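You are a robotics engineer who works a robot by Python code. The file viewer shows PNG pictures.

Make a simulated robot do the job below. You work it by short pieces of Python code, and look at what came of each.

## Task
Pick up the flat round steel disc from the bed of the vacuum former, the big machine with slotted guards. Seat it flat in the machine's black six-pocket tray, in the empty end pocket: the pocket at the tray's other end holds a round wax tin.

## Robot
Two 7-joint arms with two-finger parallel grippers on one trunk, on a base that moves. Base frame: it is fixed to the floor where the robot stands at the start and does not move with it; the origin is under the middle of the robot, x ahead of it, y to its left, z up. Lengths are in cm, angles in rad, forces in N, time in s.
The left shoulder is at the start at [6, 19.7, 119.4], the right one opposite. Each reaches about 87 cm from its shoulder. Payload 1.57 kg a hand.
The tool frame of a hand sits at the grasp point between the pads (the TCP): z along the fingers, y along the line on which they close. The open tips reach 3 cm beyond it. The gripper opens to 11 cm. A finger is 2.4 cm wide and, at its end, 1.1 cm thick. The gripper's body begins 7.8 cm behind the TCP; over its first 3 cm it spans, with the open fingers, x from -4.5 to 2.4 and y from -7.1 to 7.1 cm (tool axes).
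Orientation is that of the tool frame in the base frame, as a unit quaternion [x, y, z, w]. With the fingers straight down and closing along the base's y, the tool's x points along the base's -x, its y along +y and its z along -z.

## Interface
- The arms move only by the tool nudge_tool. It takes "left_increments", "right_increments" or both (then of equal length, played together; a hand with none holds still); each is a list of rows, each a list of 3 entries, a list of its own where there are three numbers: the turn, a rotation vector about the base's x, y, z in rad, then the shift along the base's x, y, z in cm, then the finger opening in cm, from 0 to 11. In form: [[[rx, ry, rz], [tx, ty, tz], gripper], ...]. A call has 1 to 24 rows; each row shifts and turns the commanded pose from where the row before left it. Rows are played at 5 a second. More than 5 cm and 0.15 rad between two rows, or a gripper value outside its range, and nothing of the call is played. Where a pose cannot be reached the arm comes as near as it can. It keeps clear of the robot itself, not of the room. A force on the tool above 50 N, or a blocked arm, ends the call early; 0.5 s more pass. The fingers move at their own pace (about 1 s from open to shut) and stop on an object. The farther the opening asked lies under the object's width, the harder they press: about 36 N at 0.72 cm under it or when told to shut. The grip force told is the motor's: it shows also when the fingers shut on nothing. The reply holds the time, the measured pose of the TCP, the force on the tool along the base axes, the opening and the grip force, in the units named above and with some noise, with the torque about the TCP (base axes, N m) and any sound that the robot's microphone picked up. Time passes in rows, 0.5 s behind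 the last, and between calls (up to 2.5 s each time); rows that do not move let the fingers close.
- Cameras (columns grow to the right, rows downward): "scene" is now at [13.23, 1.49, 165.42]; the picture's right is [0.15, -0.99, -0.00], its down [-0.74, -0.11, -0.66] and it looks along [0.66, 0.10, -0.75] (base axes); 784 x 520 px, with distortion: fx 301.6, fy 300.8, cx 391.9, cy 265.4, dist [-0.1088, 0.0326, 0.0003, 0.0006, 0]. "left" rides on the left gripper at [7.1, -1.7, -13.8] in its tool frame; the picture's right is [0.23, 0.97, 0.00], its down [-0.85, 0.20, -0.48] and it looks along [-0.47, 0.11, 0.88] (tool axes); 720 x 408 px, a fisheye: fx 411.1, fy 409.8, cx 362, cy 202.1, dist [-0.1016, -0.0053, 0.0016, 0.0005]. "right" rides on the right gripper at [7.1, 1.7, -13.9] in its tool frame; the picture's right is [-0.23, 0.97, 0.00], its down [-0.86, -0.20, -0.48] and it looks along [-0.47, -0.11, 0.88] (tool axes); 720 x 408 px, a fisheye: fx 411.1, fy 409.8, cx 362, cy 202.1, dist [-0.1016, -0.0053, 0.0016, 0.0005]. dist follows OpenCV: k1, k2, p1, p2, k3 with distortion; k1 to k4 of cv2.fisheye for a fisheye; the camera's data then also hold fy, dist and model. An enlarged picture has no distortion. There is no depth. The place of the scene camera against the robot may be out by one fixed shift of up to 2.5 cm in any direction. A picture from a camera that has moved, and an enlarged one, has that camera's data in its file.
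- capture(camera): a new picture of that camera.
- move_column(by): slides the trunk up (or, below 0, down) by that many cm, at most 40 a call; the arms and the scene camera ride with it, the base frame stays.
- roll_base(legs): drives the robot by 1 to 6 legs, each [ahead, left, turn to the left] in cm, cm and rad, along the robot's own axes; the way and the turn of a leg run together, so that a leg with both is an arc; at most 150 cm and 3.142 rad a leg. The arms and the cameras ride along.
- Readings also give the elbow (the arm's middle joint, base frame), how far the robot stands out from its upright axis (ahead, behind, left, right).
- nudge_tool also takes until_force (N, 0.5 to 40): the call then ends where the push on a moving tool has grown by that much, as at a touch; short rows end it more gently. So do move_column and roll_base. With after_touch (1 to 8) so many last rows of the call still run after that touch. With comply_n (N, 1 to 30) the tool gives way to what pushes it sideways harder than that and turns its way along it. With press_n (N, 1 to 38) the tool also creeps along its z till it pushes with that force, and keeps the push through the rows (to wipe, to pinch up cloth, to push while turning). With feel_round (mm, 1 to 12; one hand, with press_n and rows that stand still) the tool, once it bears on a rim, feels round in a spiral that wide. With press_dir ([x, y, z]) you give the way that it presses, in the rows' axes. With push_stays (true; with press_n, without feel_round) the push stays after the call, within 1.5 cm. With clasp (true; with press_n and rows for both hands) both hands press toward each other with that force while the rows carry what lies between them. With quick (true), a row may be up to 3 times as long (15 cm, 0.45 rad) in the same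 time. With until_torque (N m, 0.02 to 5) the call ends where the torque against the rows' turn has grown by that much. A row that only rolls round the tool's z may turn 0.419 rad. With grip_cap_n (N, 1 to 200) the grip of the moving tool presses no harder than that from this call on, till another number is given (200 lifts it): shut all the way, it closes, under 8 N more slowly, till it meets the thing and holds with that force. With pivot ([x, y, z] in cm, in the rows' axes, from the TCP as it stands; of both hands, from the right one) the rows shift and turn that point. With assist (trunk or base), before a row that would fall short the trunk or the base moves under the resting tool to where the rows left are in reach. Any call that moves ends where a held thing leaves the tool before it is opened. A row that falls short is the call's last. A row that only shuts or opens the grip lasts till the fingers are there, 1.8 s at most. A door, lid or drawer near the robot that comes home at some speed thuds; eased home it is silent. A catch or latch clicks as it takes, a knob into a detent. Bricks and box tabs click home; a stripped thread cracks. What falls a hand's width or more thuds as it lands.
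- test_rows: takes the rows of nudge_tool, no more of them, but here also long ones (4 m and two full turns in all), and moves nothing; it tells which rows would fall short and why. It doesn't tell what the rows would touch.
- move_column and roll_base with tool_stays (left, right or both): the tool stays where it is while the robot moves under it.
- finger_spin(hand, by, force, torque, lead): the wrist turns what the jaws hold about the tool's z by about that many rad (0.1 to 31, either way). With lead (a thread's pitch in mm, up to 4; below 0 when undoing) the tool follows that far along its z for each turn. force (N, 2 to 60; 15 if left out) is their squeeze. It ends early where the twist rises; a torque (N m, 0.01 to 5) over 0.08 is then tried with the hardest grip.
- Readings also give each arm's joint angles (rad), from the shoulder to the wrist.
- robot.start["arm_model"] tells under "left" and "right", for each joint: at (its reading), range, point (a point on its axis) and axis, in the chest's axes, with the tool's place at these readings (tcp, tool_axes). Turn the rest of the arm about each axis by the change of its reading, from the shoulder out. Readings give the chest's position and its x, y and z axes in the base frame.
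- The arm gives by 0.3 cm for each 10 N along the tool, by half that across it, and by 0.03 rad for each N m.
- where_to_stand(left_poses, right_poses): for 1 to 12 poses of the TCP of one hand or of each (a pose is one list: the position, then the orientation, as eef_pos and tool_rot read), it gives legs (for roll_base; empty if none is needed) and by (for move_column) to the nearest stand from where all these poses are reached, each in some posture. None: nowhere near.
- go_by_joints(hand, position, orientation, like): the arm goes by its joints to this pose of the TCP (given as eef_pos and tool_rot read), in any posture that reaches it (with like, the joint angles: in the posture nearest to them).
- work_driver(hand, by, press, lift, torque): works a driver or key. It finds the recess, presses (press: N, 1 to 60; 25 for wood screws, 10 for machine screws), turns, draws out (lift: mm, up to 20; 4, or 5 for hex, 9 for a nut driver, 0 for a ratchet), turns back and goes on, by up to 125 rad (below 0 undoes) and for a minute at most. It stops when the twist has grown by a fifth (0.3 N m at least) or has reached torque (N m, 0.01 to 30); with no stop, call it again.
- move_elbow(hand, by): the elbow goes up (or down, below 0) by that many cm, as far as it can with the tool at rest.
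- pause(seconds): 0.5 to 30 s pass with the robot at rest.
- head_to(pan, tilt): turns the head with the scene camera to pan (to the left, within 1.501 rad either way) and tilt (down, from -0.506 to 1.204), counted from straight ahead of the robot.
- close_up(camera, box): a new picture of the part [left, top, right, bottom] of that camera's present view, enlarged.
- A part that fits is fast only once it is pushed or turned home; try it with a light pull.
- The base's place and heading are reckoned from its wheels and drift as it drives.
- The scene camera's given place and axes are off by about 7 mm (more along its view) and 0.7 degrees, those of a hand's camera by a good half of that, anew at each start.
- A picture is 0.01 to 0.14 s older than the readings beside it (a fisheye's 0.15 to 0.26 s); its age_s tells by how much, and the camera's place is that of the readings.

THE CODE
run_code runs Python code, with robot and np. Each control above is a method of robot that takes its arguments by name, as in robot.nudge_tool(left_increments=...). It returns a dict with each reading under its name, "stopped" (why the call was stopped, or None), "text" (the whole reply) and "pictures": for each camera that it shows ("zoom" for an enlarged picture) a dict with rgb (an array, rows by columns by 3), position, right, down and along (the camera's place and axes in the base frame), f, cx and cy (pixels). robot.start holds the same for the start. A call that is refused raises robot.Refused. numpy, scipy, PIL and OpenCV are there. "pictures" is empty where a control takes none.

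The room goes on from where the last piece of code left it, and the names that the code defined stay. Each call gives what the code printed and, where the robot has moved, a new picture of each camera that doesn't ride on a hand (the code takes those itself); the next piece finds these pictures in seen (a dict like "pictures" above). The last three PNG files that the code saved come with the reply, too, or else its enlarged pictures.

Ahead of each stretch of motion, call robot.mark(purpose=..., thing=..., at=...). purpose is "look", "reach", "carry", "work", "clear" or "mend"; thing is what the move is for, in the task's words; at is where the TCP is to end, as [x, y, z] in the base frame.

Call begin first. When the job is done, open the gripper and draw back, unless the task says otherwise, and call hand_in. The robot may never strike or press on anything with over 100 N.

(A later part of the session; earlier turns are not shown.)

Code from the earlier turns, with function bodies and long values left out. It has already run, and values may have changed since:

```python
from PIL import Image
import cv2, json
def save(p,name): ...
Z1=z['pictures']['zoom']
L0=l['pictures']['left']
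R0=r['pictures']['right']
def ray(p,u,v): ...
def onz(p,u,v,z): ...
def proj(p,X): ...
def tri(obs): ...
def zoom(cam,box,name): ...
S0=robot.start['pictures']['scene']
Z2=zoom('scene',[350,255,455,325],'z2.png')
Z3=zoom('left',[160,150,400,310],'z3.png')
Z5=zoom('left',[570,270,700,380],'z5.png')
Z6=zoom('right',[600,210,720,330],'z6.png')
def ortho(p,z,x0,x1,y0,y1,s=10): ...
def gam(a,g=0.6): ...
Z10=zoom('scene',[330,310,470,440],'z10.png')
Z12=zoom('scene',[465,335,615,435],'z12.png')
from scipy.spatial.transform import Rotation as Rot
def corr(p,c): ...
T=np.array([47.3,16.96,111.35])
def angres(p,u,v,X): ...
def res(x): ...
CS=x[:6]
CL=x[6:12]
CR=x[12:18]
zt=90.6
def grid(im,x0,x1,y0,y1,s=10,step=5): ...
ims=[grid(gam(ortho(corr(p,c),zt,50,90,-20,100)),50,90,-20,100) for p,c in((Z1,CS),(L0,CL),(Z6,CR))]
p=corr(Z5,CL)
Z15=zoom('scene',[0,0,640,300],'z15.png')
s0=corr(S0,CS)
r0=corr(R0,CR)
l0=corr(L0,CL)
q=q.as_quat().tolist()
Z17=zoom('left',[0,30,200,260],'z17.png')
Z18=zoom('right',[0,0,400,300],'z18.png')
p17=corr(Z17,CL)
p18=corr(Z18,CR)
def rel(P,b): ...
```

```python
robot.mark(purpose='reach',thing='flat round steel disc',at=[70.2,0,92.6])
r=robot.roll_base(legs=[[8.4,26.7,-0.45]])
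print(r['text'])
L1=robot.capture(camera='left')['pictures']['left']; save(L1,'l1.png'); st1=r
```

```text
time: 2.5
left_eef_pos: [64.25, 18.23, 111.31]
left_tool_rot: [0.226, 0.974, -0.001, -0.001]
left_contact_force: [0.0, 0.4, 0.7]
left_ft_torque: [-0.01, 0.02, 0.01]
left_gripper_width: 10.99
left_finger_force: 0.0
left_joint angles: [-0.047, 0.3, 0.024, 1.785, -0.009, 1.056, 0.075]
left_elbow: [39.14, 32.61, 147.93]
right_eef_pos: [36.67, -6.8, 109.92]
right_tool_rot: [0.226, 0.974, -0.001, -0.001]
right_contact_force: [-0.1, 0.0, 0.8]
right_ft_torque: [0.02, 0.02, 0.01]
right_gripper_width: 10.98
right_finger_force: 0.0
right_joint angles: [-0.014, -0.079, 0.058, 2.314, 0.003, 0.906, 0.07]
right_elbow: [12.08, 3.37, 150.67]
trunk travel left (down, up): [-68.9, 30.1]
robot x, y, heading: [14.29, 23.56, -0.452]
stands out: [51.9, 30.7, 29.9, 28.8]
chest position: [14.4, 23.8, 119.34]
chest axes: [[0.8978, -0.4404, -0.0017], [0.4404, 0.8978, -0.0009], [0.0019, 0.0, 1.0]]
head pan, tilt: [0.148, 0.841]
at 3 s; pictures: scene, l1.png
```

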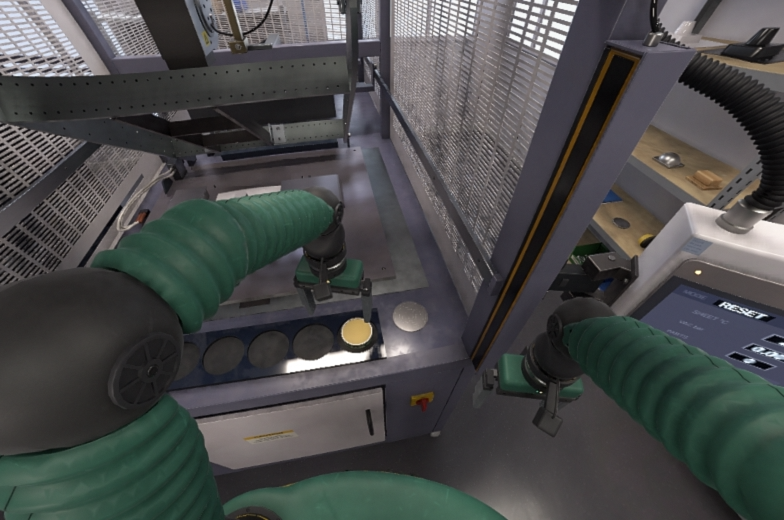

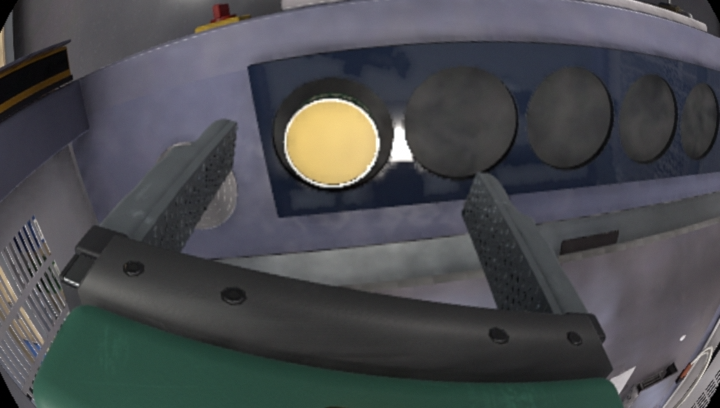

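```python
S1=seen['scene']
A1=zoom('scene',[325,285,445,365],'a1.png')
A2=zoom('left',[170,40,400,240],'a2.png')
A3=zoom('left',[620,50,720,190],'a3.png')
def rotc(c,R): return np.concatenate([R.apply(c[:3]),R.apply(c[3:6])])
R1=Rot.from_rotvec([0,0,-0.456])
CS1=rotc(CS,R1); CL1=rotc(CL,R1)
s1=corr(S1,CS1); l1=corr(L1,CL1)
print('disc',tri([(s1,410,316.5),(corr(Z2,CS),529,256)]))
print('tray corner',tri([(l1,248,67),(corr(Z3,CL),341,263)]))
print('rail end',tri([(s1,492,284),(corr(Z15,CS),574,337)]))
print('rail far',tri([(s1,362,58),(corr(Z15,CS),592,115)]))
```

```text
disc (array([67.905,  0.083, 92.901]), [0.1890494197386467, 0.18904941973862333])
tray corner (array([59.653,  9.819, 91.649]), [0.22030371976296684, 0.22030371976297075])
rail end (array([ 54.685, -10.223, 118.28 ]), [0.4644882861325706, 0.4644882861325757])
rail far (array([173.323, -17.634, 125.204]), [6.275374419773049, 6.2753744197730725])
at 3 s; pictures: a1.png, a2.png, a3.png
```

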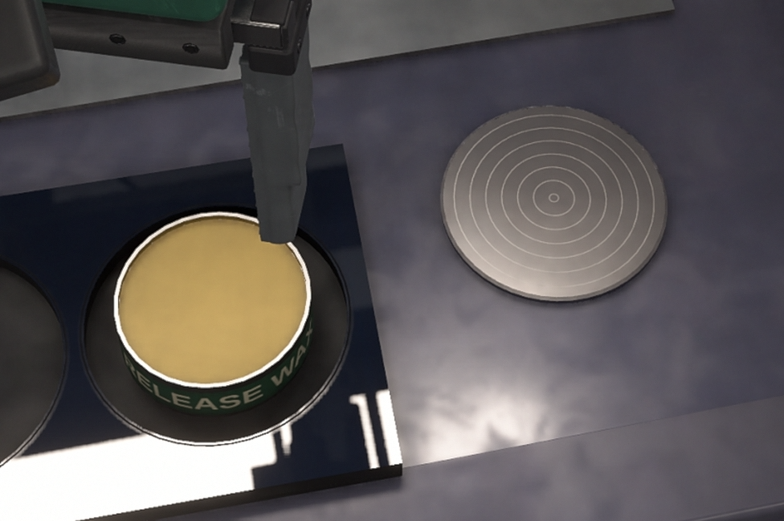

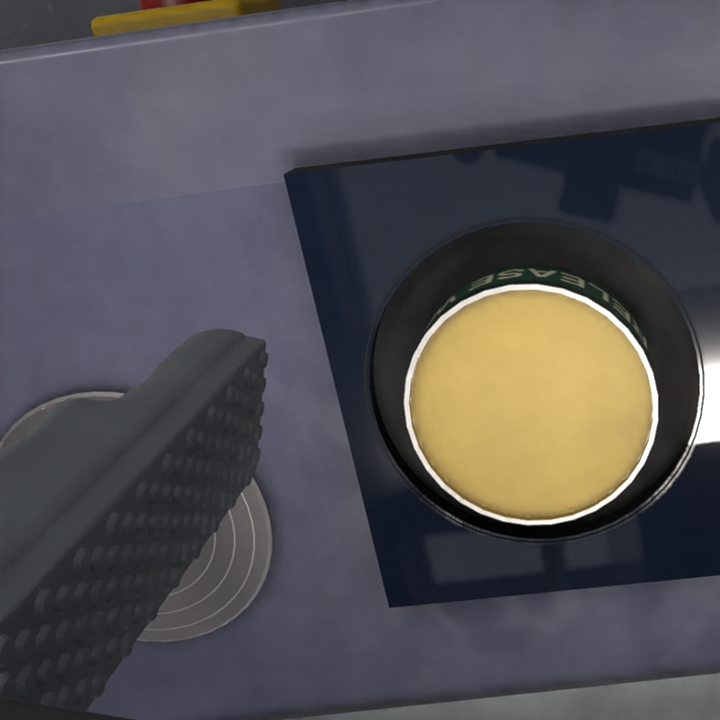

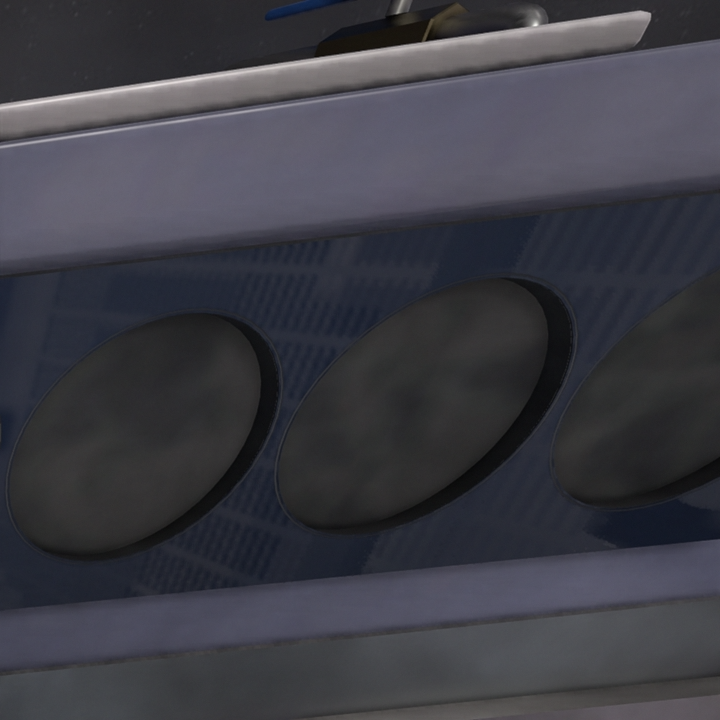

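```python
def ease(n):
    t=np.linspace(0,1,n+1); return 3*t**2-2*t**3
def rows_path(P,rv,g):
    # P: (n+1,3) positions, rv: (n+1,3) cumulative rotation vectors
    out=[]
    for i in range(len(P)-1):
        d=(Rot.from_rotvec(rv[i+1])*Rot.from_rotvec(rv[i]).inv()).as_rotvec()
        out.append([d.tolist(),(P[i+1]-P[i]).tolist(),float(g)])
    return out
def bez(C,s):
    C=np.array(C,float); from math import comb
    n=len(C)-1
    return sum(comb(n,k)*((1-s)**(n-k)*s**k)[:,None]*C[k] for k in range(n+1))
cur=np.array(st1['left_eef_pos'])
goal=np.array([69.2,0.0,102.5])
s=ease(9)
P=bez([cur,[68.5,2.5,110],goal],s)
r=robot.nudge_tool(left_increments=rows_path(P,np.zeros_like(P),11))
print(r['text'])
c=robot.capture(camera='left'); L2=c['pictures']['left']; save(L2,'l2.png'); st2=r
B1=zoom('left',[200,70,520,330],'b1.png')
print(c['text'])
```

```text
time: 5.3
left_eef_pos: [69.23, 0.03, 102.76]
left_tool_rot: [0.226, 0.974, -0.001, -0.001]
left_contact_force: [0.7, -0.2, 0.5]
left_ft_torque: [0.01, 0.0, 0.0]
left_gripper_width: 10.99
left_finger_force: 0.0
left_joint angles: [-0.274, 0.885, 0.058, 1.094, -0.047, 1.162, 0.33]
left_elbow: [47.71, 20.86, 136.33]
right_eef_pos: [36.81, -7.04, 109.92]
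right_tool_rot: [0.226, 0.974, 0.0, -0.001]
right_contact_force: [0.4, -0.2, 0.2]
right_ft_torque: [0.02, 0.0, 0.02]
right_gripper_width: 10.98
right_finger_force: 0.0
right_joint angles: [-0.014, -0.08, 0.058, 2.316, 0.005, 0.906, 0.068]
right_elbow: [11.75, 3.25, 150.89]
left joints allow a turn about the tool's z of: [3.665, -2.269]
trunk travel left (down, up): [-68.9, 30.1]
robot x, y, heading: [14.27, 23.52, -0.452]
stands out: [64.5, 30.7, 29.8, 28.9]
chest position: [14.5, 23.7, 119.24]
chest axes: [[0.8978, -0.4405, -0.0021], [0.4405, 0.8978, 0.0006], [0.0016, -0.0014, 1.0]]
head pan, tilt: [0.148, 0.841]
taken
at 5 s; pictures: scene, l2.png, b1.png
```

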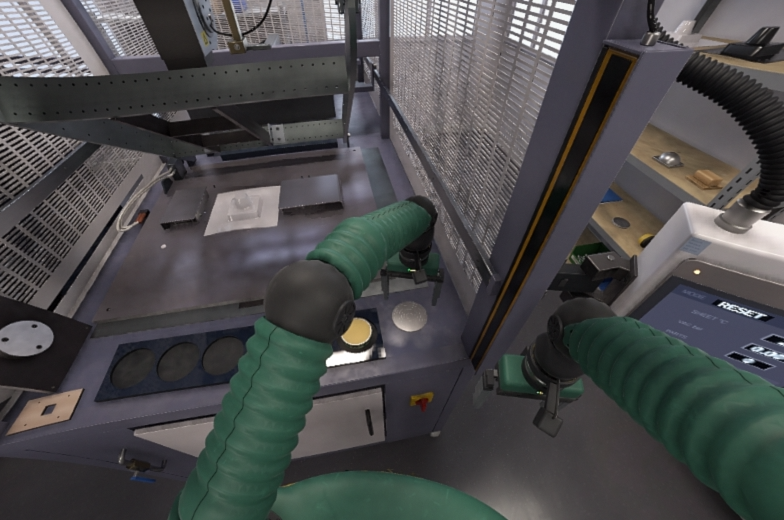

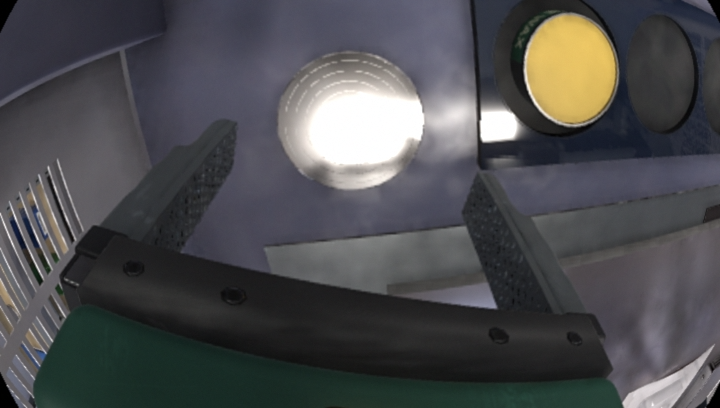

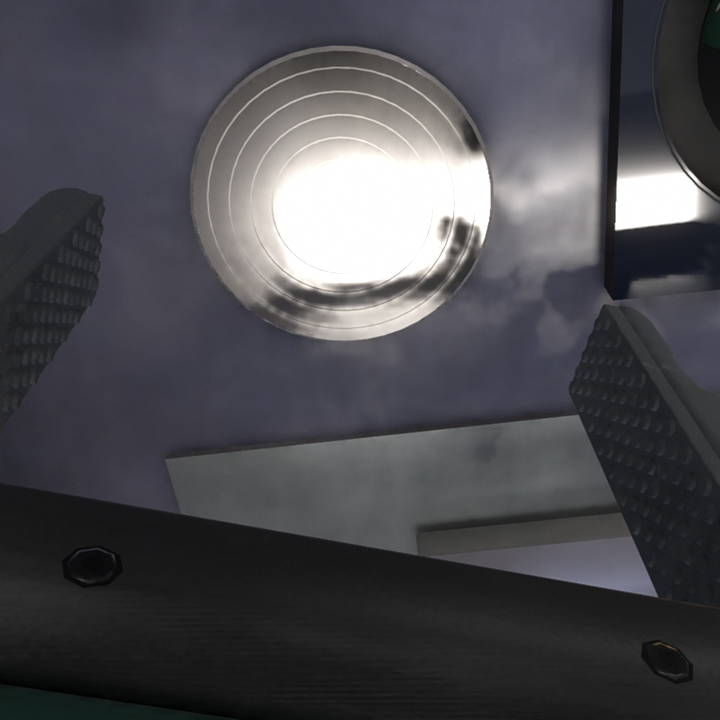

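```python
S2=seen['scene']
B2=zoom('scene',[85,320,250,415],'b2.png')
B3=zoom('left',[440,0,640,200],'b3.png')
def fitc(Pts):
    Pts=np.array(Pts)[:,:2]; A=np.c_[2*Pts,np.ones(len(Pts))]; sol=np.linalg.lstsq(A,(Pts**2).sum(1),rcond=None)[0]
    c=sol[:2]; R=np.sqrt(sol[2]+c@c); return c,R,np.std(np.linalg.norm(Pts-c,axis=1)-R)
def toolT(st): return np.array(st['left_eef_pos']),Rot.from_quat(st['left_tool_rot'])
t2,q2=toolT(st2)
tips=np.array([[1.2,-5.5,3],[-1.2,-5.5,3],[1.2,5.5,3],[-1.2,5.5,3]])
print(proj(B1,t2+q2.apply(tips)), proj(corr(B1,CL1),t2+q2.apply(tips)))
for uv in [(103,197),(98,288),(607,305),(570,392)]:
    print(q2.inv().apply(onz(B1,*uv,t2[2]-3)-t2))
rim=[(335,45),(191,190),(493,200),(340,341),(236,85),(447,90),(236,298),(448,298)]
for z in (90,90.5,91,91.5):
    print(z,fitc([onz(B1,*uv,z) for uv in rim]),fitc([onz(A2,*uv,z) for uv in [(100,391),(0,441),(272,545),(170,641),(240,614),(255,481)]]))
print(tri([(A2,389,606),(B1,614,300)]),tri([(corr(A2,CL1),389,606),(corr(B1,CL1),614,300)]))
```

```text
[[125.106 195.645]
 [115.366 297.254]
 [614.742 303.775]
 [577.674 392.883]] [[116.369 201.252]
 [107.016 302.611]
 [605.968 308.648]
 [569.488 397.469]]
[ 1.06  -5.957  3.016]
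[-1.066 -5.902  3.013]
[1.138 5.334 2.989]
[-1.209  5.304  2.985]
90 (array([69.893, -0.96 ]), np.float64(5.054730597846284), np.float64(0.02117495466235271)) (array([70.098, -1.088]), np.float64(5.069602437715492), np.float64(0.0030385608082902785))
90.5 (array([69.743, -0.91 ]), np.float64(4.959859528067201), np.float64(0.02077752683460601)) (array([69.912, -0.79 ]), np.float64(4.99773395972146), np.float64(0.002995485095101128))
91 (array([69.593, -0.86 ]), np.float64(4.864988458287797), np.float64(0.020380099006858998)) (array([69.725, -0.493]), np.float64(4.925865481726707), np.float64(0.0029524093819146197))
91.5 (array([69.443, -0.81 ]), np.float64(4.770117388508053), np.float64(0.019982671179112278)) (array([69.539, -0.195]), np.float64(4.8539970037327), np.float64(0.002909333668720651))
(array([74.825,  7.401, 91.226]), [0.036195241523457905, 0.036195241523474184]) (array([74.776,  7.666, 91.099]), [0.01671305808836778, 0.016713058088393993])
at 5 s; pictures: b2.png, b3.png
```

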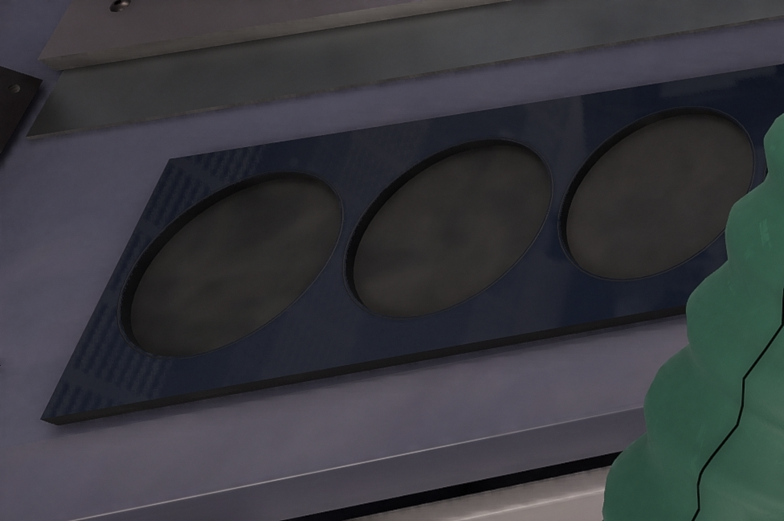

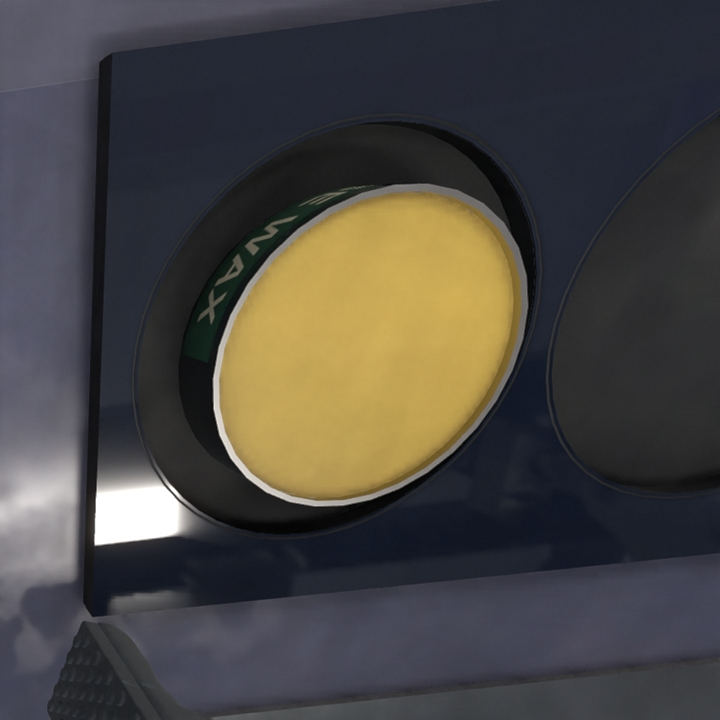

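```python
cur=np.array(st2['left_eef_pos'])
goal=np.array([69.97,-0.6,94.9])
P=bez([cur,[69.97,-0.6,99],goal],ease(6))
r=robot.nudge_tool(left_increments=rows_path(P,np.zeros_like(P),11))
print(r['text'][:420]); st3=r
C1=zoom('left',[200,40,520,300],'c1.png')
```

```text
time: 7.0
left_eef_pos: [69.66, -0.47, 94.67]
left_tool_rot: [0.226, 0.974, 0.001, 0.0]
left_contact_force: [0.3, -0.1, 0.3]
left_ft_torque: [0.01, 0.01, -0.03]
left_gripper_width: 10.99
left_finger_force: 0.0
left_joint angles: [-0.281, 1.038, 0.051, 1.072, -0.051, 1.033, 0.333]
left_elbow: [49.21, 19.55, 132.12]
right_eef_pos: [36.81, -7.04, 109.92]
right_tool_rot: [0.226, 0.974, 0.0, -0.001]
right_contact_force: [
at 7 s; pictures: scene, c1.png
```

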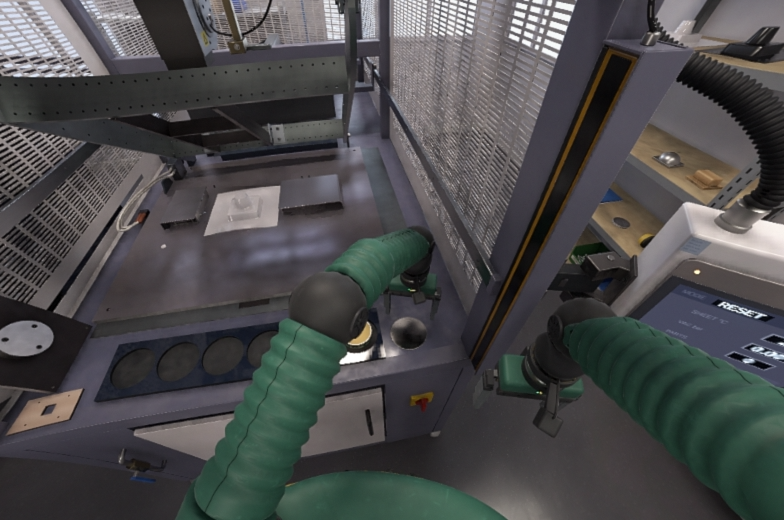

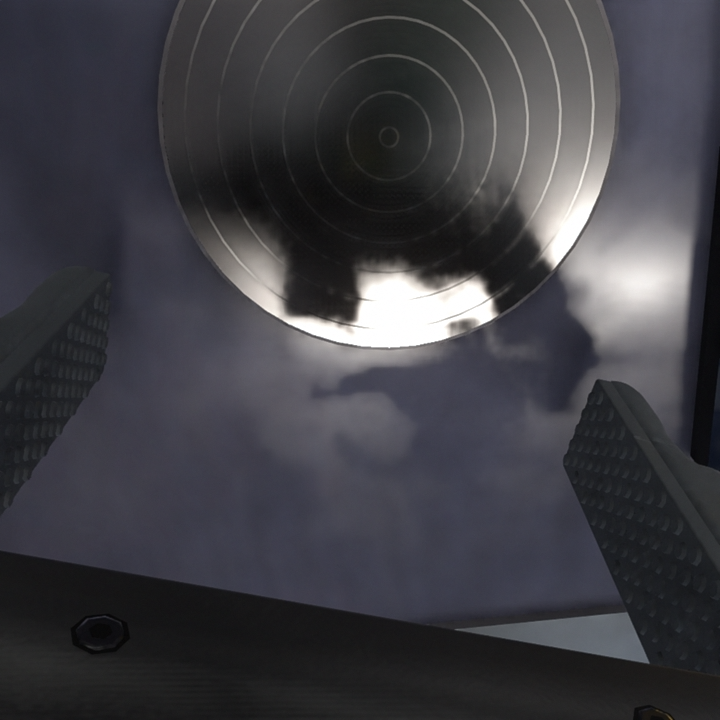

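```python
print(st3['text'])
c=robot.capture(camera='left'); L3=c['pictures']['left']; save(L3,'l3.png')
C2=zoom('left',[200,0,540,220],'c2.png')
C3=zoom('scene',[350,275,470,365],'c3.png')
rim=[(158,100),(619,100),(390,348),(179,0),(603,0),(240,291),(540,289)]
for z in (90,90.3,90.6): print(z,fitc([onz(C1,*uv,z) for uv in rim]),onz(C1,389,137,z))
```

```text
time: 7.0
left_eef_pos: [69.66, -0.47, 94.67]
left_tool_rot: [0.226, 0.974, 0.001, 0.0]
left_contact_force: [0.3, -0.1, 0.3]
left_ft_torque: [0.01, 0.01, -0.03]
left_gripper_width: 10.99
left_finger_force: 0.0
left_joint angles: [-0.281, 1.038, 0.051, 1.072, -0.051, 1.033, 0.333]
left_elbow: [49.21, 19.55, 132.12]
right_eef_pos: [36.81, -7.04, 109.92]
right_tool_rot: [0.226, 0.974, 0.0, -0.001]
right_contact_force: [0.1, 0.3, -0.5]
right_ft_torque: [0.03, -0.02, -0.01]
right_gripper_width: 10.98
right_finger_force: 0.1
right_joint angles: [-0.014, -0.08, 0.058, 2.316, 0.005, 0.906, 0.068]
right_elbow: [11.54, 3.24, 150.7]
left joints allow a turn about the tool's z of: [3.665, -2.094]
trunk travel left (down, up): [-68.9, 30.1]
robot x, y, heading: [14.27, 23.52, -0.452]
stands out: [65.5, 30.7, 29.8, 28.9]
chest position: [14.51, 23.69, 119.24]
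chest axes: [[0.8978, -0.4405, -0.0022], [0.4405, 0.8978, 0.0006], [0.0017, -0.0015, 1.0]]
head pan, tilt: [0.148, 0.841]
90 (array([64.918,  1.035]), np.float64(5.070843744005196), np.float64(0.025534087687210643)) [64.966  1.02  90.   ]
90.3 (array([64.878,  1.035]), np.float64(4.9892314519884655), np.float64(0.025123131340299712)) [64.926  1.021 90.3  ]
90.6 (array([64.838,  1.036]), np.float64(4.907619159970805), np.float64(0.024712174993409528)) [64.885  1.022 90.6  ]
at 7 s; pictures: l3.png, c2.png, c3.png
```

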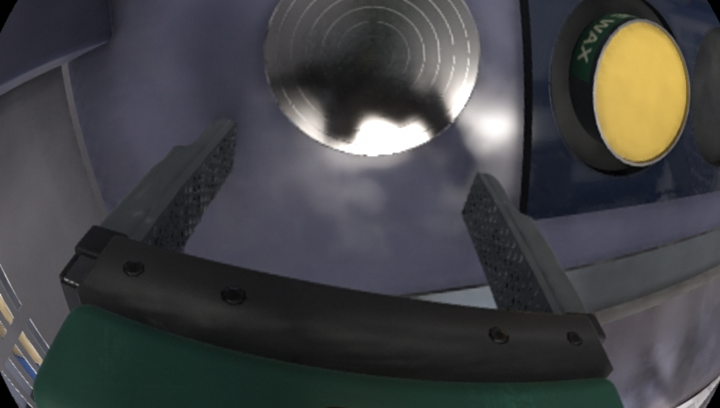

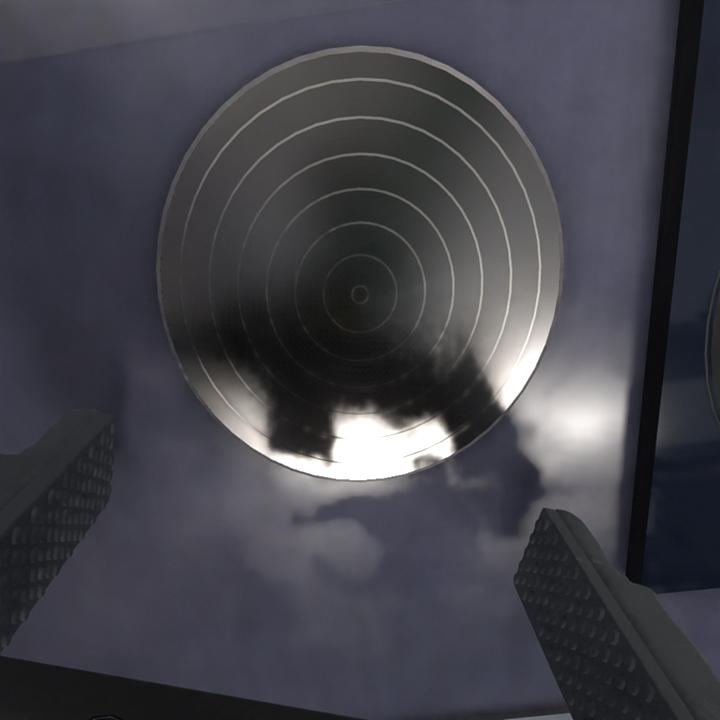

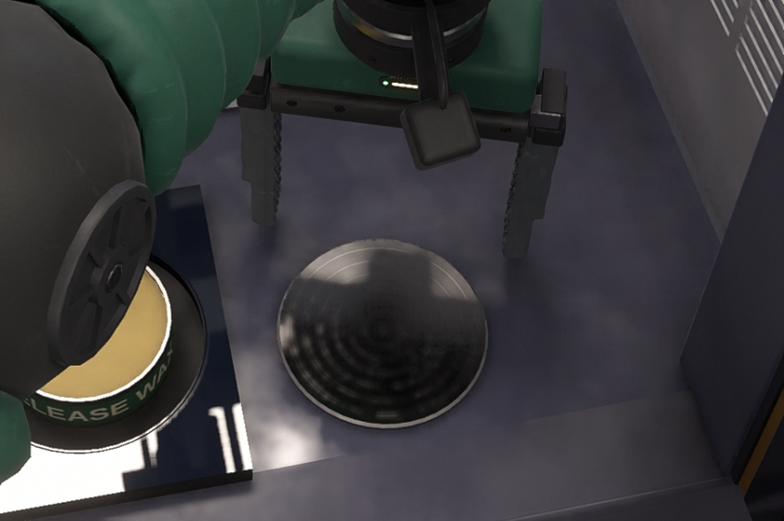

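```python
print(onz(C2,360,294,90.3))
robot.mark(purpose='reach',thing='flat round steel disc',at=[65.05,1.3,93.0])
cur=np.array(st3['left_eef_pos'])
goal=np.array([65.03,1.3,94.3])
P=bez([cur,[65.5,1.12,94.7],goal],ease(5))
r=robot.nudge_tool(left_increments=rows_path(P,np.zeros_like(P),11))
print(r['text'][:250]); st4=r
D1=zoom('left',[200,20,520,280],'d1.png')
```

```text
[64.913  1.022 90.3  ]
time: 8.3
left_eef_pos: [65.17, 1.25, 94.48]
left_tool_rot: [0.226, 0.974, 0.0, 0.0]
left_contact_force: [-1.0, 0.6, 0.2]
left_ft_torque: [0.01, 0.01, 0.02]
left_gripper_width: 10.99
left_finger_force: 0.0
left_joint angles: [-0.309, 0.895, 0.049, 1.
at 8 s; pictures: scene, d1.png
```

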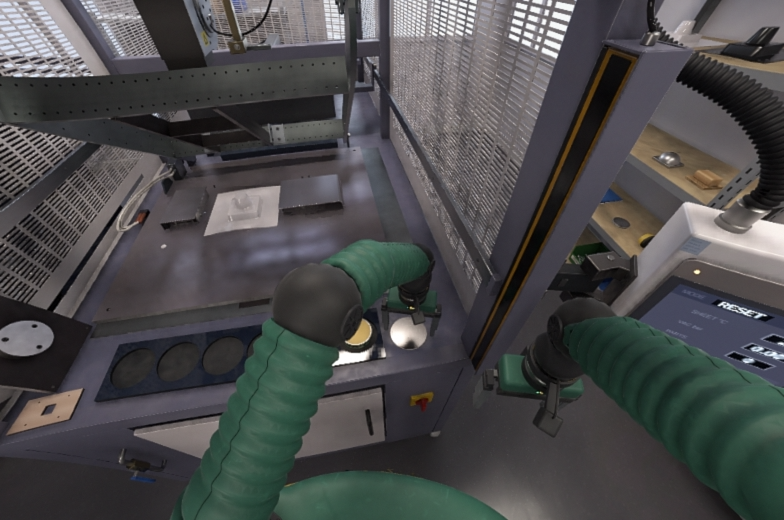

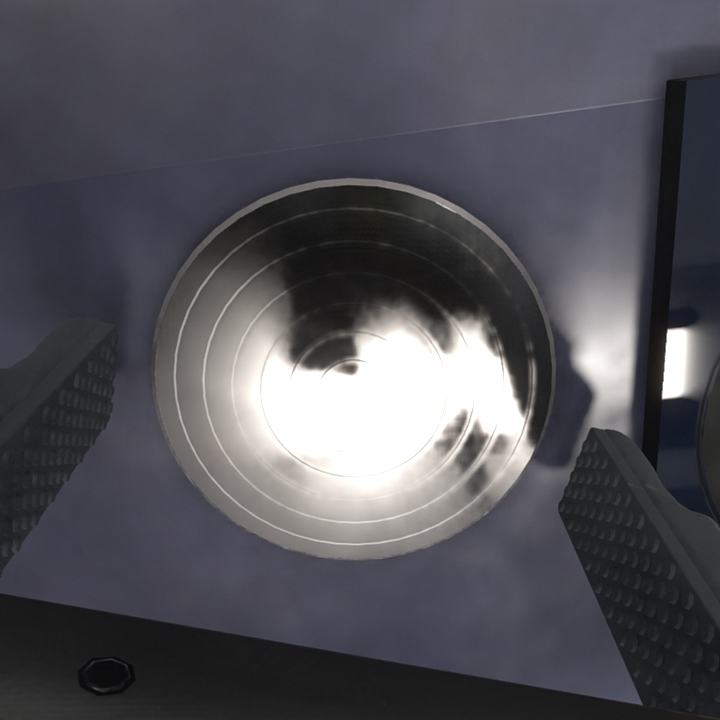

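```python
t4,q4=toolT(st4)
rim=[(152,368),(555,372),(355,178),(355,560),(211,234),(497,235),(211,503),(497,504)]
for z in (90,90.3,90.6):
    c,R,e=fitc([onz(D1,*uv,z) for uv in rim]); print(z,c,R,e,q4.inv().apply(np.r_[c,z]-t4))
tp=np.array([q4.inv().apply(onz(D1,*uv,t4[2]-3)-t4) for uv in [(117,324),(111,418),(591,428),(558,508)]]); print(tp,tp.mean(0))
```

```text
90 [65.011  0.842] 5.073686981244377 0.011145505571859435 [-0.037 -0.437  4.48 ]
90.3 [64.896  0.873] 4.990693192019527 0.010963190867849838 [ 0.08  -0.459  4.18 ]
90.6 [64.781  0.904] 4.9076994027952106 0.010780876163838545 [ 0.197 -0.482  3.88 ]
[[ 0.937 -6.044  3.   ]
 [-1.389 -6.005  3.   ]
 [ 0.943  5.153  3.   ]
 [-1.323  5.142  3.   ]] [-0.208 -0.439  3.   ]
at 8 s; pictures: none, as the robot has not moved
```

```python
rows=[[[0,0,0],[-0.06,0.03,-0.35],11]]*3+[[[0,0,0],[0,0,-0.12],11]]*9
r=robot.nudge_tool(left_increments=rows,until_force=3)
print(r['stopped']); print(r['text'][:450]); st5=r
E1=zoom('left',[200,20,520,280],'e1.png')
E2=zoom('scene',[370,305,450,360],'e2.png')
```

```text
stopped in row 9 (left hand): the force on the tool changed by as much as was asked; the commanded pose now lies on the row's line, as far along as the tool got
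time: 10.7
left_eef_pos: [64.9, 1.24, 93.01]
left_tool_rot: [0.226, 0.974, 0.0, 0.0]
left_contact_force: [0.5, -0.6, 1.1]
left_ft_torque: [0.03, -0.03, -0.03]
left_gripper_width: 10.99
left_finger_force: 0.1
left_joint angles: [-0.311, 0.92, 0.049, 1.375, -0.051, 0.845, 0.374]
left_elbow: [47.52, 20.34, 135.38]
right_eef_pos: [36.8, -7.04, 109.92]
right_tool_rot: [0.226, 0.974, 0.0, -0.001]
right_contact_force: [-0.6, 0.1, -0.4]
right_ft_torque:
at 11 s; pictures: scene, e1.png, e2.png
```

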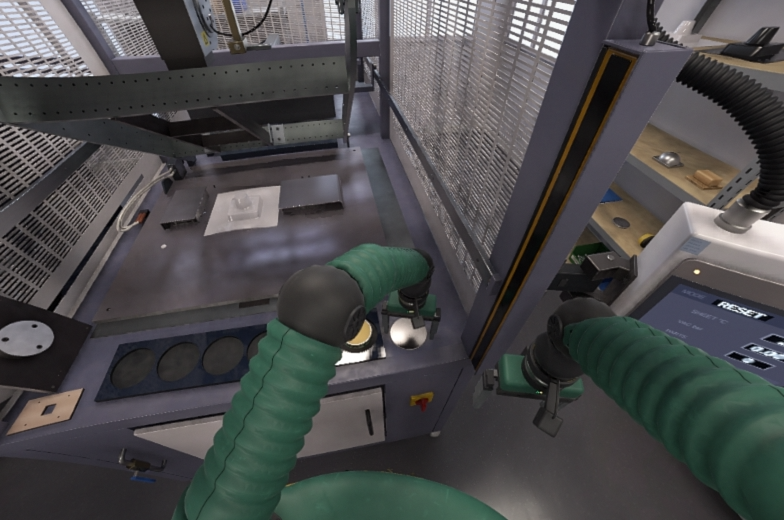

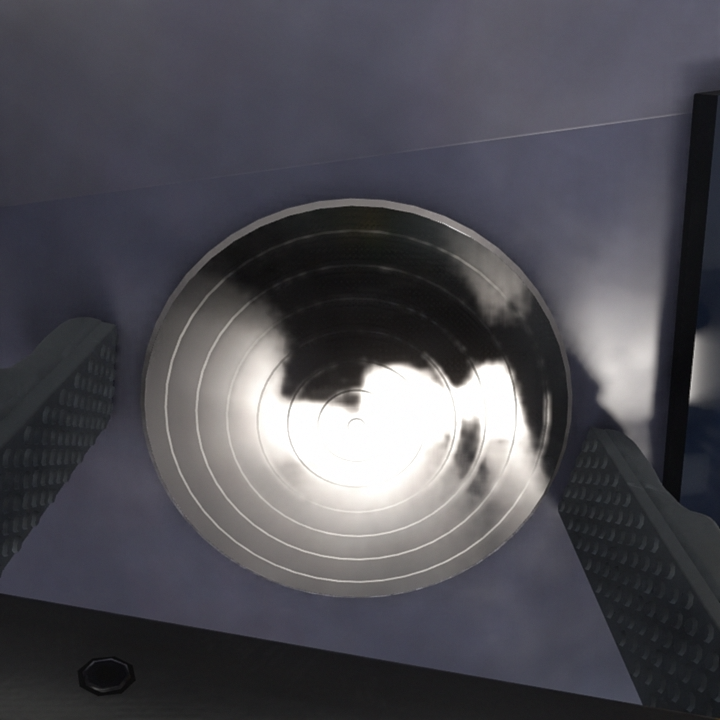

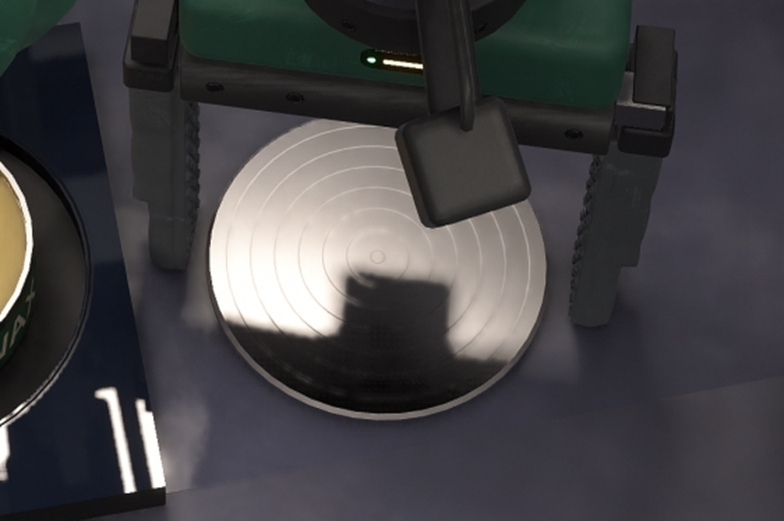

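```python
r=robot.nudge_tool(left_increments=[[[0,0,0],[0,0,0.02],10.2],[[0,0,0],[0,0,0],9.1],[[0,0,0],[0,0,0],9.1]])
print(r['stopped']); print(r['text'][:250]); st6=r
F1=zoom('left',[200,20,520,280],'f1.png')
print('tin top',tri([(A2,531,407),(B3,362,352)]))
t6,q6=toolT(st6)
p=corr(B2,CS1)
rimp=[(118,312),(170,358),(345,213),(290,171),(160,226),(288,308),(225,184),(230,344)]
print(fitc([onz(p,*uv,91.15) for uv in rimp]),onz(p,170,158,91.15),onz(p,41,418,91.15))
p=corr(A1,CS1); print(onz(p,343,144,91.15),onz(p,402,464,91.15))
p=corr(A3,CL1)
print(fitc([onz(p,*uv,91.15) for uv in [(6,490),(90,562),(283,380),(195,311),(55,385),(215,513)]]))
print(fitc([onz(p,*uv,91.15) for uv in [(275,470),(345,535),(578,340),(505,276),(350,350),(490,475)]]))
p=corr(A2,CL1)
print(fitc([onz(p,*uv,91.15) for uv in [(366,380),(705,380),(535,218),(535,544)]]))
```

```text
None
time: 11.9
left_eef_pos: [64.9, 1.26, 93.04]
left_tool_rot: [0.226, 0.974, 0.001, -0.001]
left_contact_force: [0.2, 1.5, 2.0]
left_mean force: [0.64, 0.99, 1.18]
left_ft_torque: [0.01, 0.0, 0.01]
left_gripper_width: 9.92
left_finger_force: 29.9
left_
tin top (array([67.928, 14.705, 92.836]), [0.11506219948928416, 0.1150621994892936])
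(array([74.652, 73.798]), np.float64(5.665074386198219), np.float64(0.11637657111286497)) [83.    79.321 91.15 ] [67.786 81.121 91.15 ]
[74.341  7.69  91.15 ] [59.116  9.535 91.15 ]
(array([72.09 , 49.995]), np.float64(5.568722734276329), np.float64(0.07550021391695419))
(array([73.378, 61.604]), np.float64(5.4937060475500825), np.float64(0.07945745822025292))
(array([68.088, 15.016]), np.float64(5.598301757272781), np.float64(0.013698459571948438))
at 12 s; pictures: scene, f1.png
```

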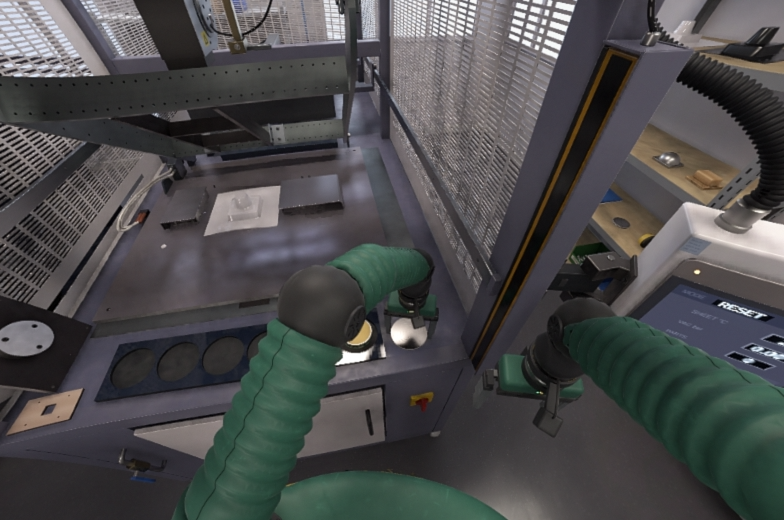

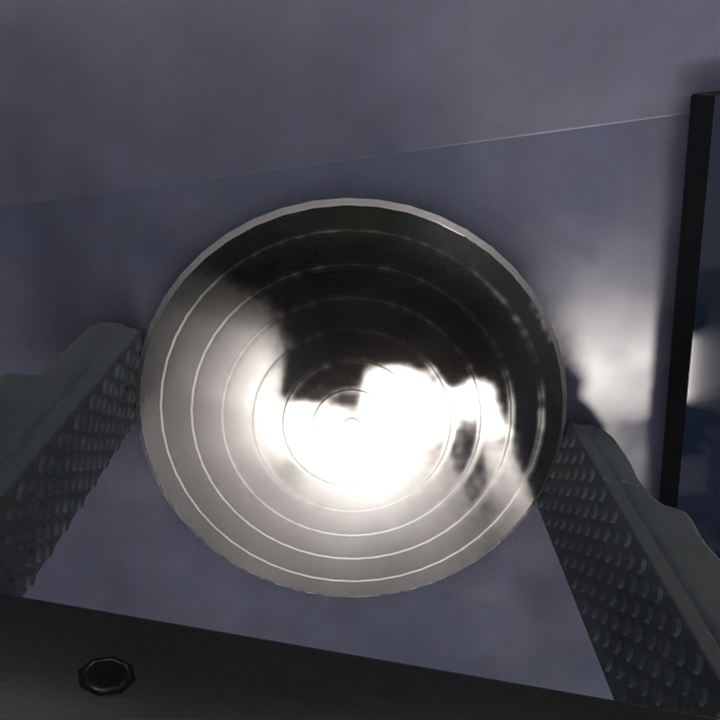

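```python
robot.mark(purpose='carry',thing='flat round steel disc',at=[74.65,73.4,94.2])
cur=np.array(st6['left_eef_pos'])
P=bez([cur,cur+[0,0,4],cur+[0.15,1.0,7]],ease(7))
r=robot.nudge_tool(left_increments=rows_path(P,np.zeros_like(P),9.1))
print(r['stopped']); print(r['text'][:260]); st7=r
G1=zoom('left',[200,20,520,280],'g1.png')
cur=np.array(st7['left_eef_pos'])
goal=np.array([74.65,73.4,97.2])
P=bez([cur,[68.2,26,101.5],[73.6,65,101.5],goal],ease(24))
print(np.linalg.norm(np.diff(P,axis=0),axis=1).max())
print(robot.test_rows(left_increments=rows_path(P,np.zeros_like(P),9.1))['text'])
```

```text
None
time: 13.7
left_eef_pos: [65.04, 2.33, 100.08]
left_tool_rot: [0.226, 0.974, 0.001, -0.001]
left_contact_force: [0.0, 0.7, -1.8]
left_ft_torque: [-0.02, 0.02, -0.01]
left_gripper_width: 9.92
left_finger_force: 29.6
left_joint angles: [-0.291, 0.771, 0.052, 1.4
5.310898622083944
every row is in reach
at 14 s; pictures: scene, g1.png
```

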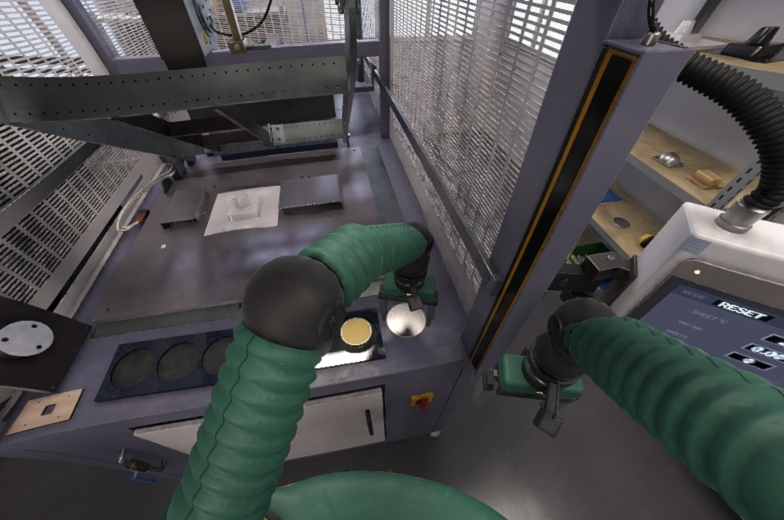

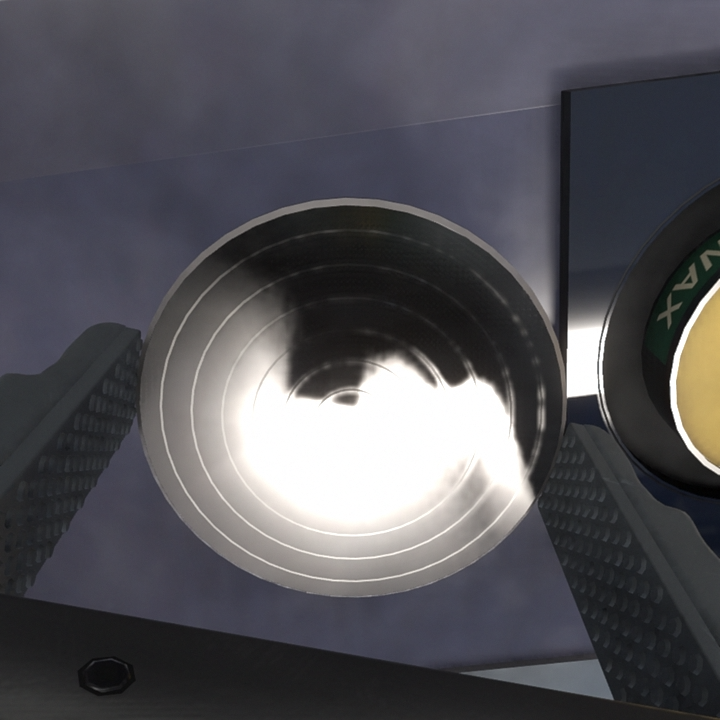

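```python
C=[cur,[68.2,26,101.5],[73.6,65,101.5],np.array([74.65,73.4,96.4])]
dense=bez(C,np.linspace(0,1,400)); L=np.r_[0,np.cumsum(np.linalg.norm(np.diff(dense,axis=0),axis=1))]
tt=(np.arange(24)+0.5); v=np.minimum(1,np.minimum(tt/5,(24-tt)/7)); s=np.r_[0,np.cumsum(v)]/v.sum()*L[-1]
P=np.stack([np.interp(s,L,dense[:,k]) for k in range(3)],1)
print(np.linalg.norm(np.diff(P,axis=0),axis=1).max())
r=robot.nudge_tool(left_increments=rows_path(P,np.zeros_like(P),9.1))
print(r['stopped']); print(r['text']); st8=r
L4=robot.capture(camera='left')['pictures']['left']; save(L4,'l4.png')
H1=zoom('left',[200,20,520,280],'h1.png')
Image.fromarray(gam(H1['rgb'],0.5)).save('h1.png')
```

```text
4.012446077658921
None
time: 19.7
left_eef_pos: [74.68, 73.39, 96.38]
left_tool_rot: [0.227, 0.974, 0.001, -0.001]
left_contact_force: [-0.5, 0.5, -2.3]
left_ft_torque: [-0.01, -0.01, 0.0]
left_gripper_width: 9.92
left_finger_force: 30.0
left_joint angles: [1.068, 1.03, -0.052, 1.028, 0.049, 1.084, -1.119]
left_elbow: [51.62, 55.43, 132.08]
right_eef_pos: [36.89, -6.82, 109.87]
right_tool_rot: [0.226, 0.974, -0.001, -0.001]
right_contact_force: [0.8, -0.8, 0.2]
right_ft_torque: [0.06, -0.02, 0.0]
right_gripper_width: 10.98
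right_finger_force: 0.0
right_joint angles: [-0.012, -0.077, 0.054, 2.314, 0.005, 0.904, 0.061]
right_elbow: [12.2, 3.39, 150.67]
left joints allow a turn about the tool's z of: [2.094, -4.538]
trunk travel left (down, up): [-68.9, 30.1]
robot x, y, heading: [14.27, 23.52, -0.452]
stands out: [38.3, 30.7, 77.6, 28.9]
chest position: [14.47, 24.03, 119.29]
chest axes: [[0.8978, -0.4405, -0.0015], [0.4405, 0.8978, -0.0023], [0.0024, 0.0014, 1.0]]
head pan, tilt: [0.148, 0.841]
at 20 s; pictures: scene, l4.png, h1.png
```

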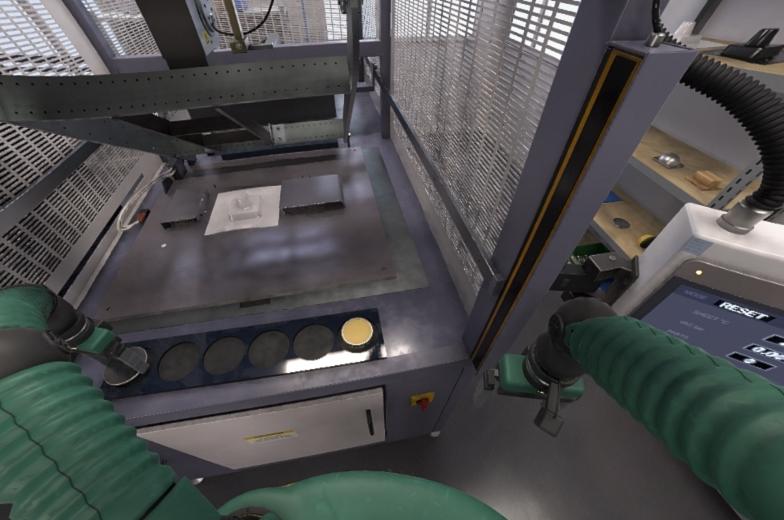

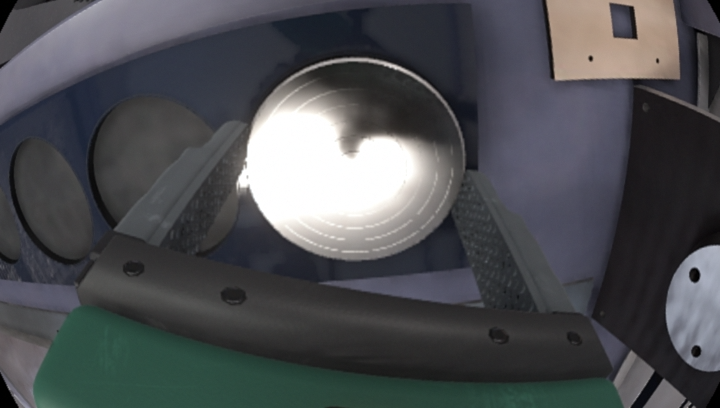

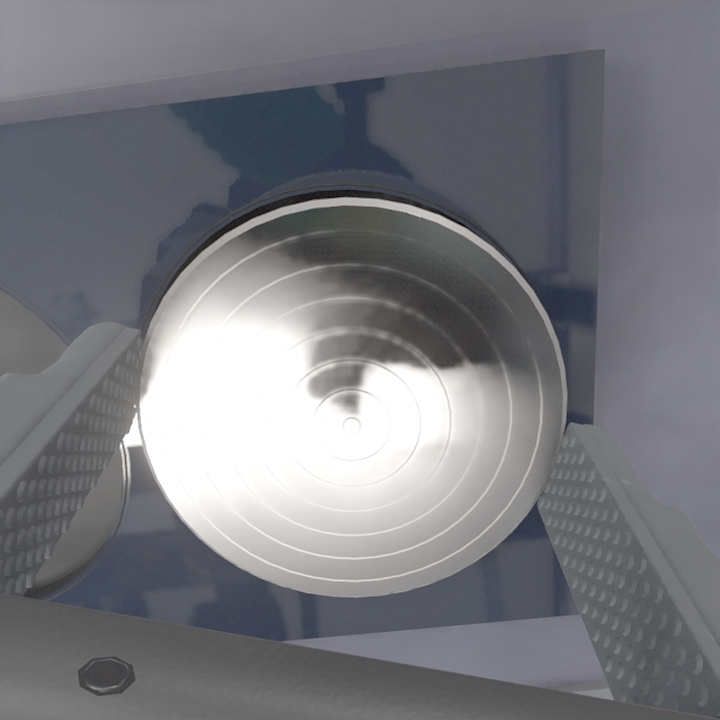

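```python
t8,q8=toolT(st8)
H2=zoom('left',[0,70,270,290],'h2.png'); Image.fromarray(gam(H2['rgb'],0.5)).save('h2.png')
H3=zoom('left',[250,20,470,150],'h3.png'); Image.fromarray(gam(H3['rgb'],0.45)).save('h3.png')
for zt in (91.0,91.1,91.2):
    a=onz(A2,284,175,zt)[:2]; b=onz(A2,389,606,zt)[:2]; c1,R,_=fitc([onz(A2,*uv,zt) for uv in [(366,380),(705,380),(535,218),(535,544)]])
    u=(b-a)/np.linalg.norm(b-a); n=np.array([-u[1],u[0]])
    print(zt,'width',np.linalg.norm(b-a),'pocket1 along',(c1-a)@u,'from end',(c1-a)@n,R)
    a3=onz(B3,112,53,zt)[:2]; b3=onz(B3,93,615,zt)[:2]; c3,R3,_=fitc([onz(B3,*uv,zt) for uv in [(132,400),(285,538),(543,265),(400,114),(200,218),(470,437)]])
    u3=(b3-a3)/np.linalg.norm(b3-a3); n3=np.array([-u3[1],u3[0]])
    print('   B3 width',np.linalg.norm(b3-a3),(c3-a3)@u3,(c3-a3)@n3,R3)
    k=onz(H1,605,48,zt)[:2]; f=onz(H1,0,125,zt)[:2]; e=onz(H1,594,420,zt)[:2]; b1=onz(H1,290,641,zt)[:2]; b2=onz(H1,575,615,zt)[:2]
    al=(k-f)/np.linalg.norm(k-f); ac=np.array([al[1],-al[0]])
    w=((b1-k)@ac+(b2-k)@ac)/2
    print('   corner',k,al,'w',(b1-k)@ac,(b2-k)@ac,(e-k)@al,'pocket6',k+ac*w/2-al*((c1-a)@n))
dz=t8[2]-2.73
print('disc',onz(H1,352,425,dz),fitc([onz(G1,*uv,st7['left_eef_pos'][2]-2.73) for uv in [(139,400),(567,400),(350,197),(352,597)]])[1])
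```

```text
91.0 width 15.223065267722802 pocket1 along 7.6805700305135165 from end 6.568885684169533 5.63571557381722
   B3 width 15.289055876285587 7.661550765759818 6.521637695874739 5.59850251661409
   corner [68.228 80.029] [0.116 0.993] w 15.498024541871995 15.47552916236258 0.008189648097934536 pocket6 [75.161 72.609]
91.1 width 15.17864430108223 pocket1 along 7.658158095787698 from end 6.549717648907904 5.619270532749799
   B3 width 15.229426173179952 7.631669522523663 6.496202291444764 5.576667483398592
   corner [68.224 80.002] [0.116 0.993] w 15.417848522514157 15.395469518480727 0.008147280544394432 pocket6 [75.119 72.606]
91.2 width 15.134223334441671 pocket1 along 7.6357461610619755 from end 6.530549613646221 5.602825491682346
   B3 width 15.16979647007431 7.601788279287337 6.4707668870150865 5.554832450181948
   corner [68.219 79.975] [0.116 0.993] w 15.337672503156314 15.31540987459887 0.008104912990878992 pocket6 [75.077 72.603]
disc [74.546 72.889 93.65 ] 5.0010156765049185
at 20 s; pictures: h2.png, h3.png
```

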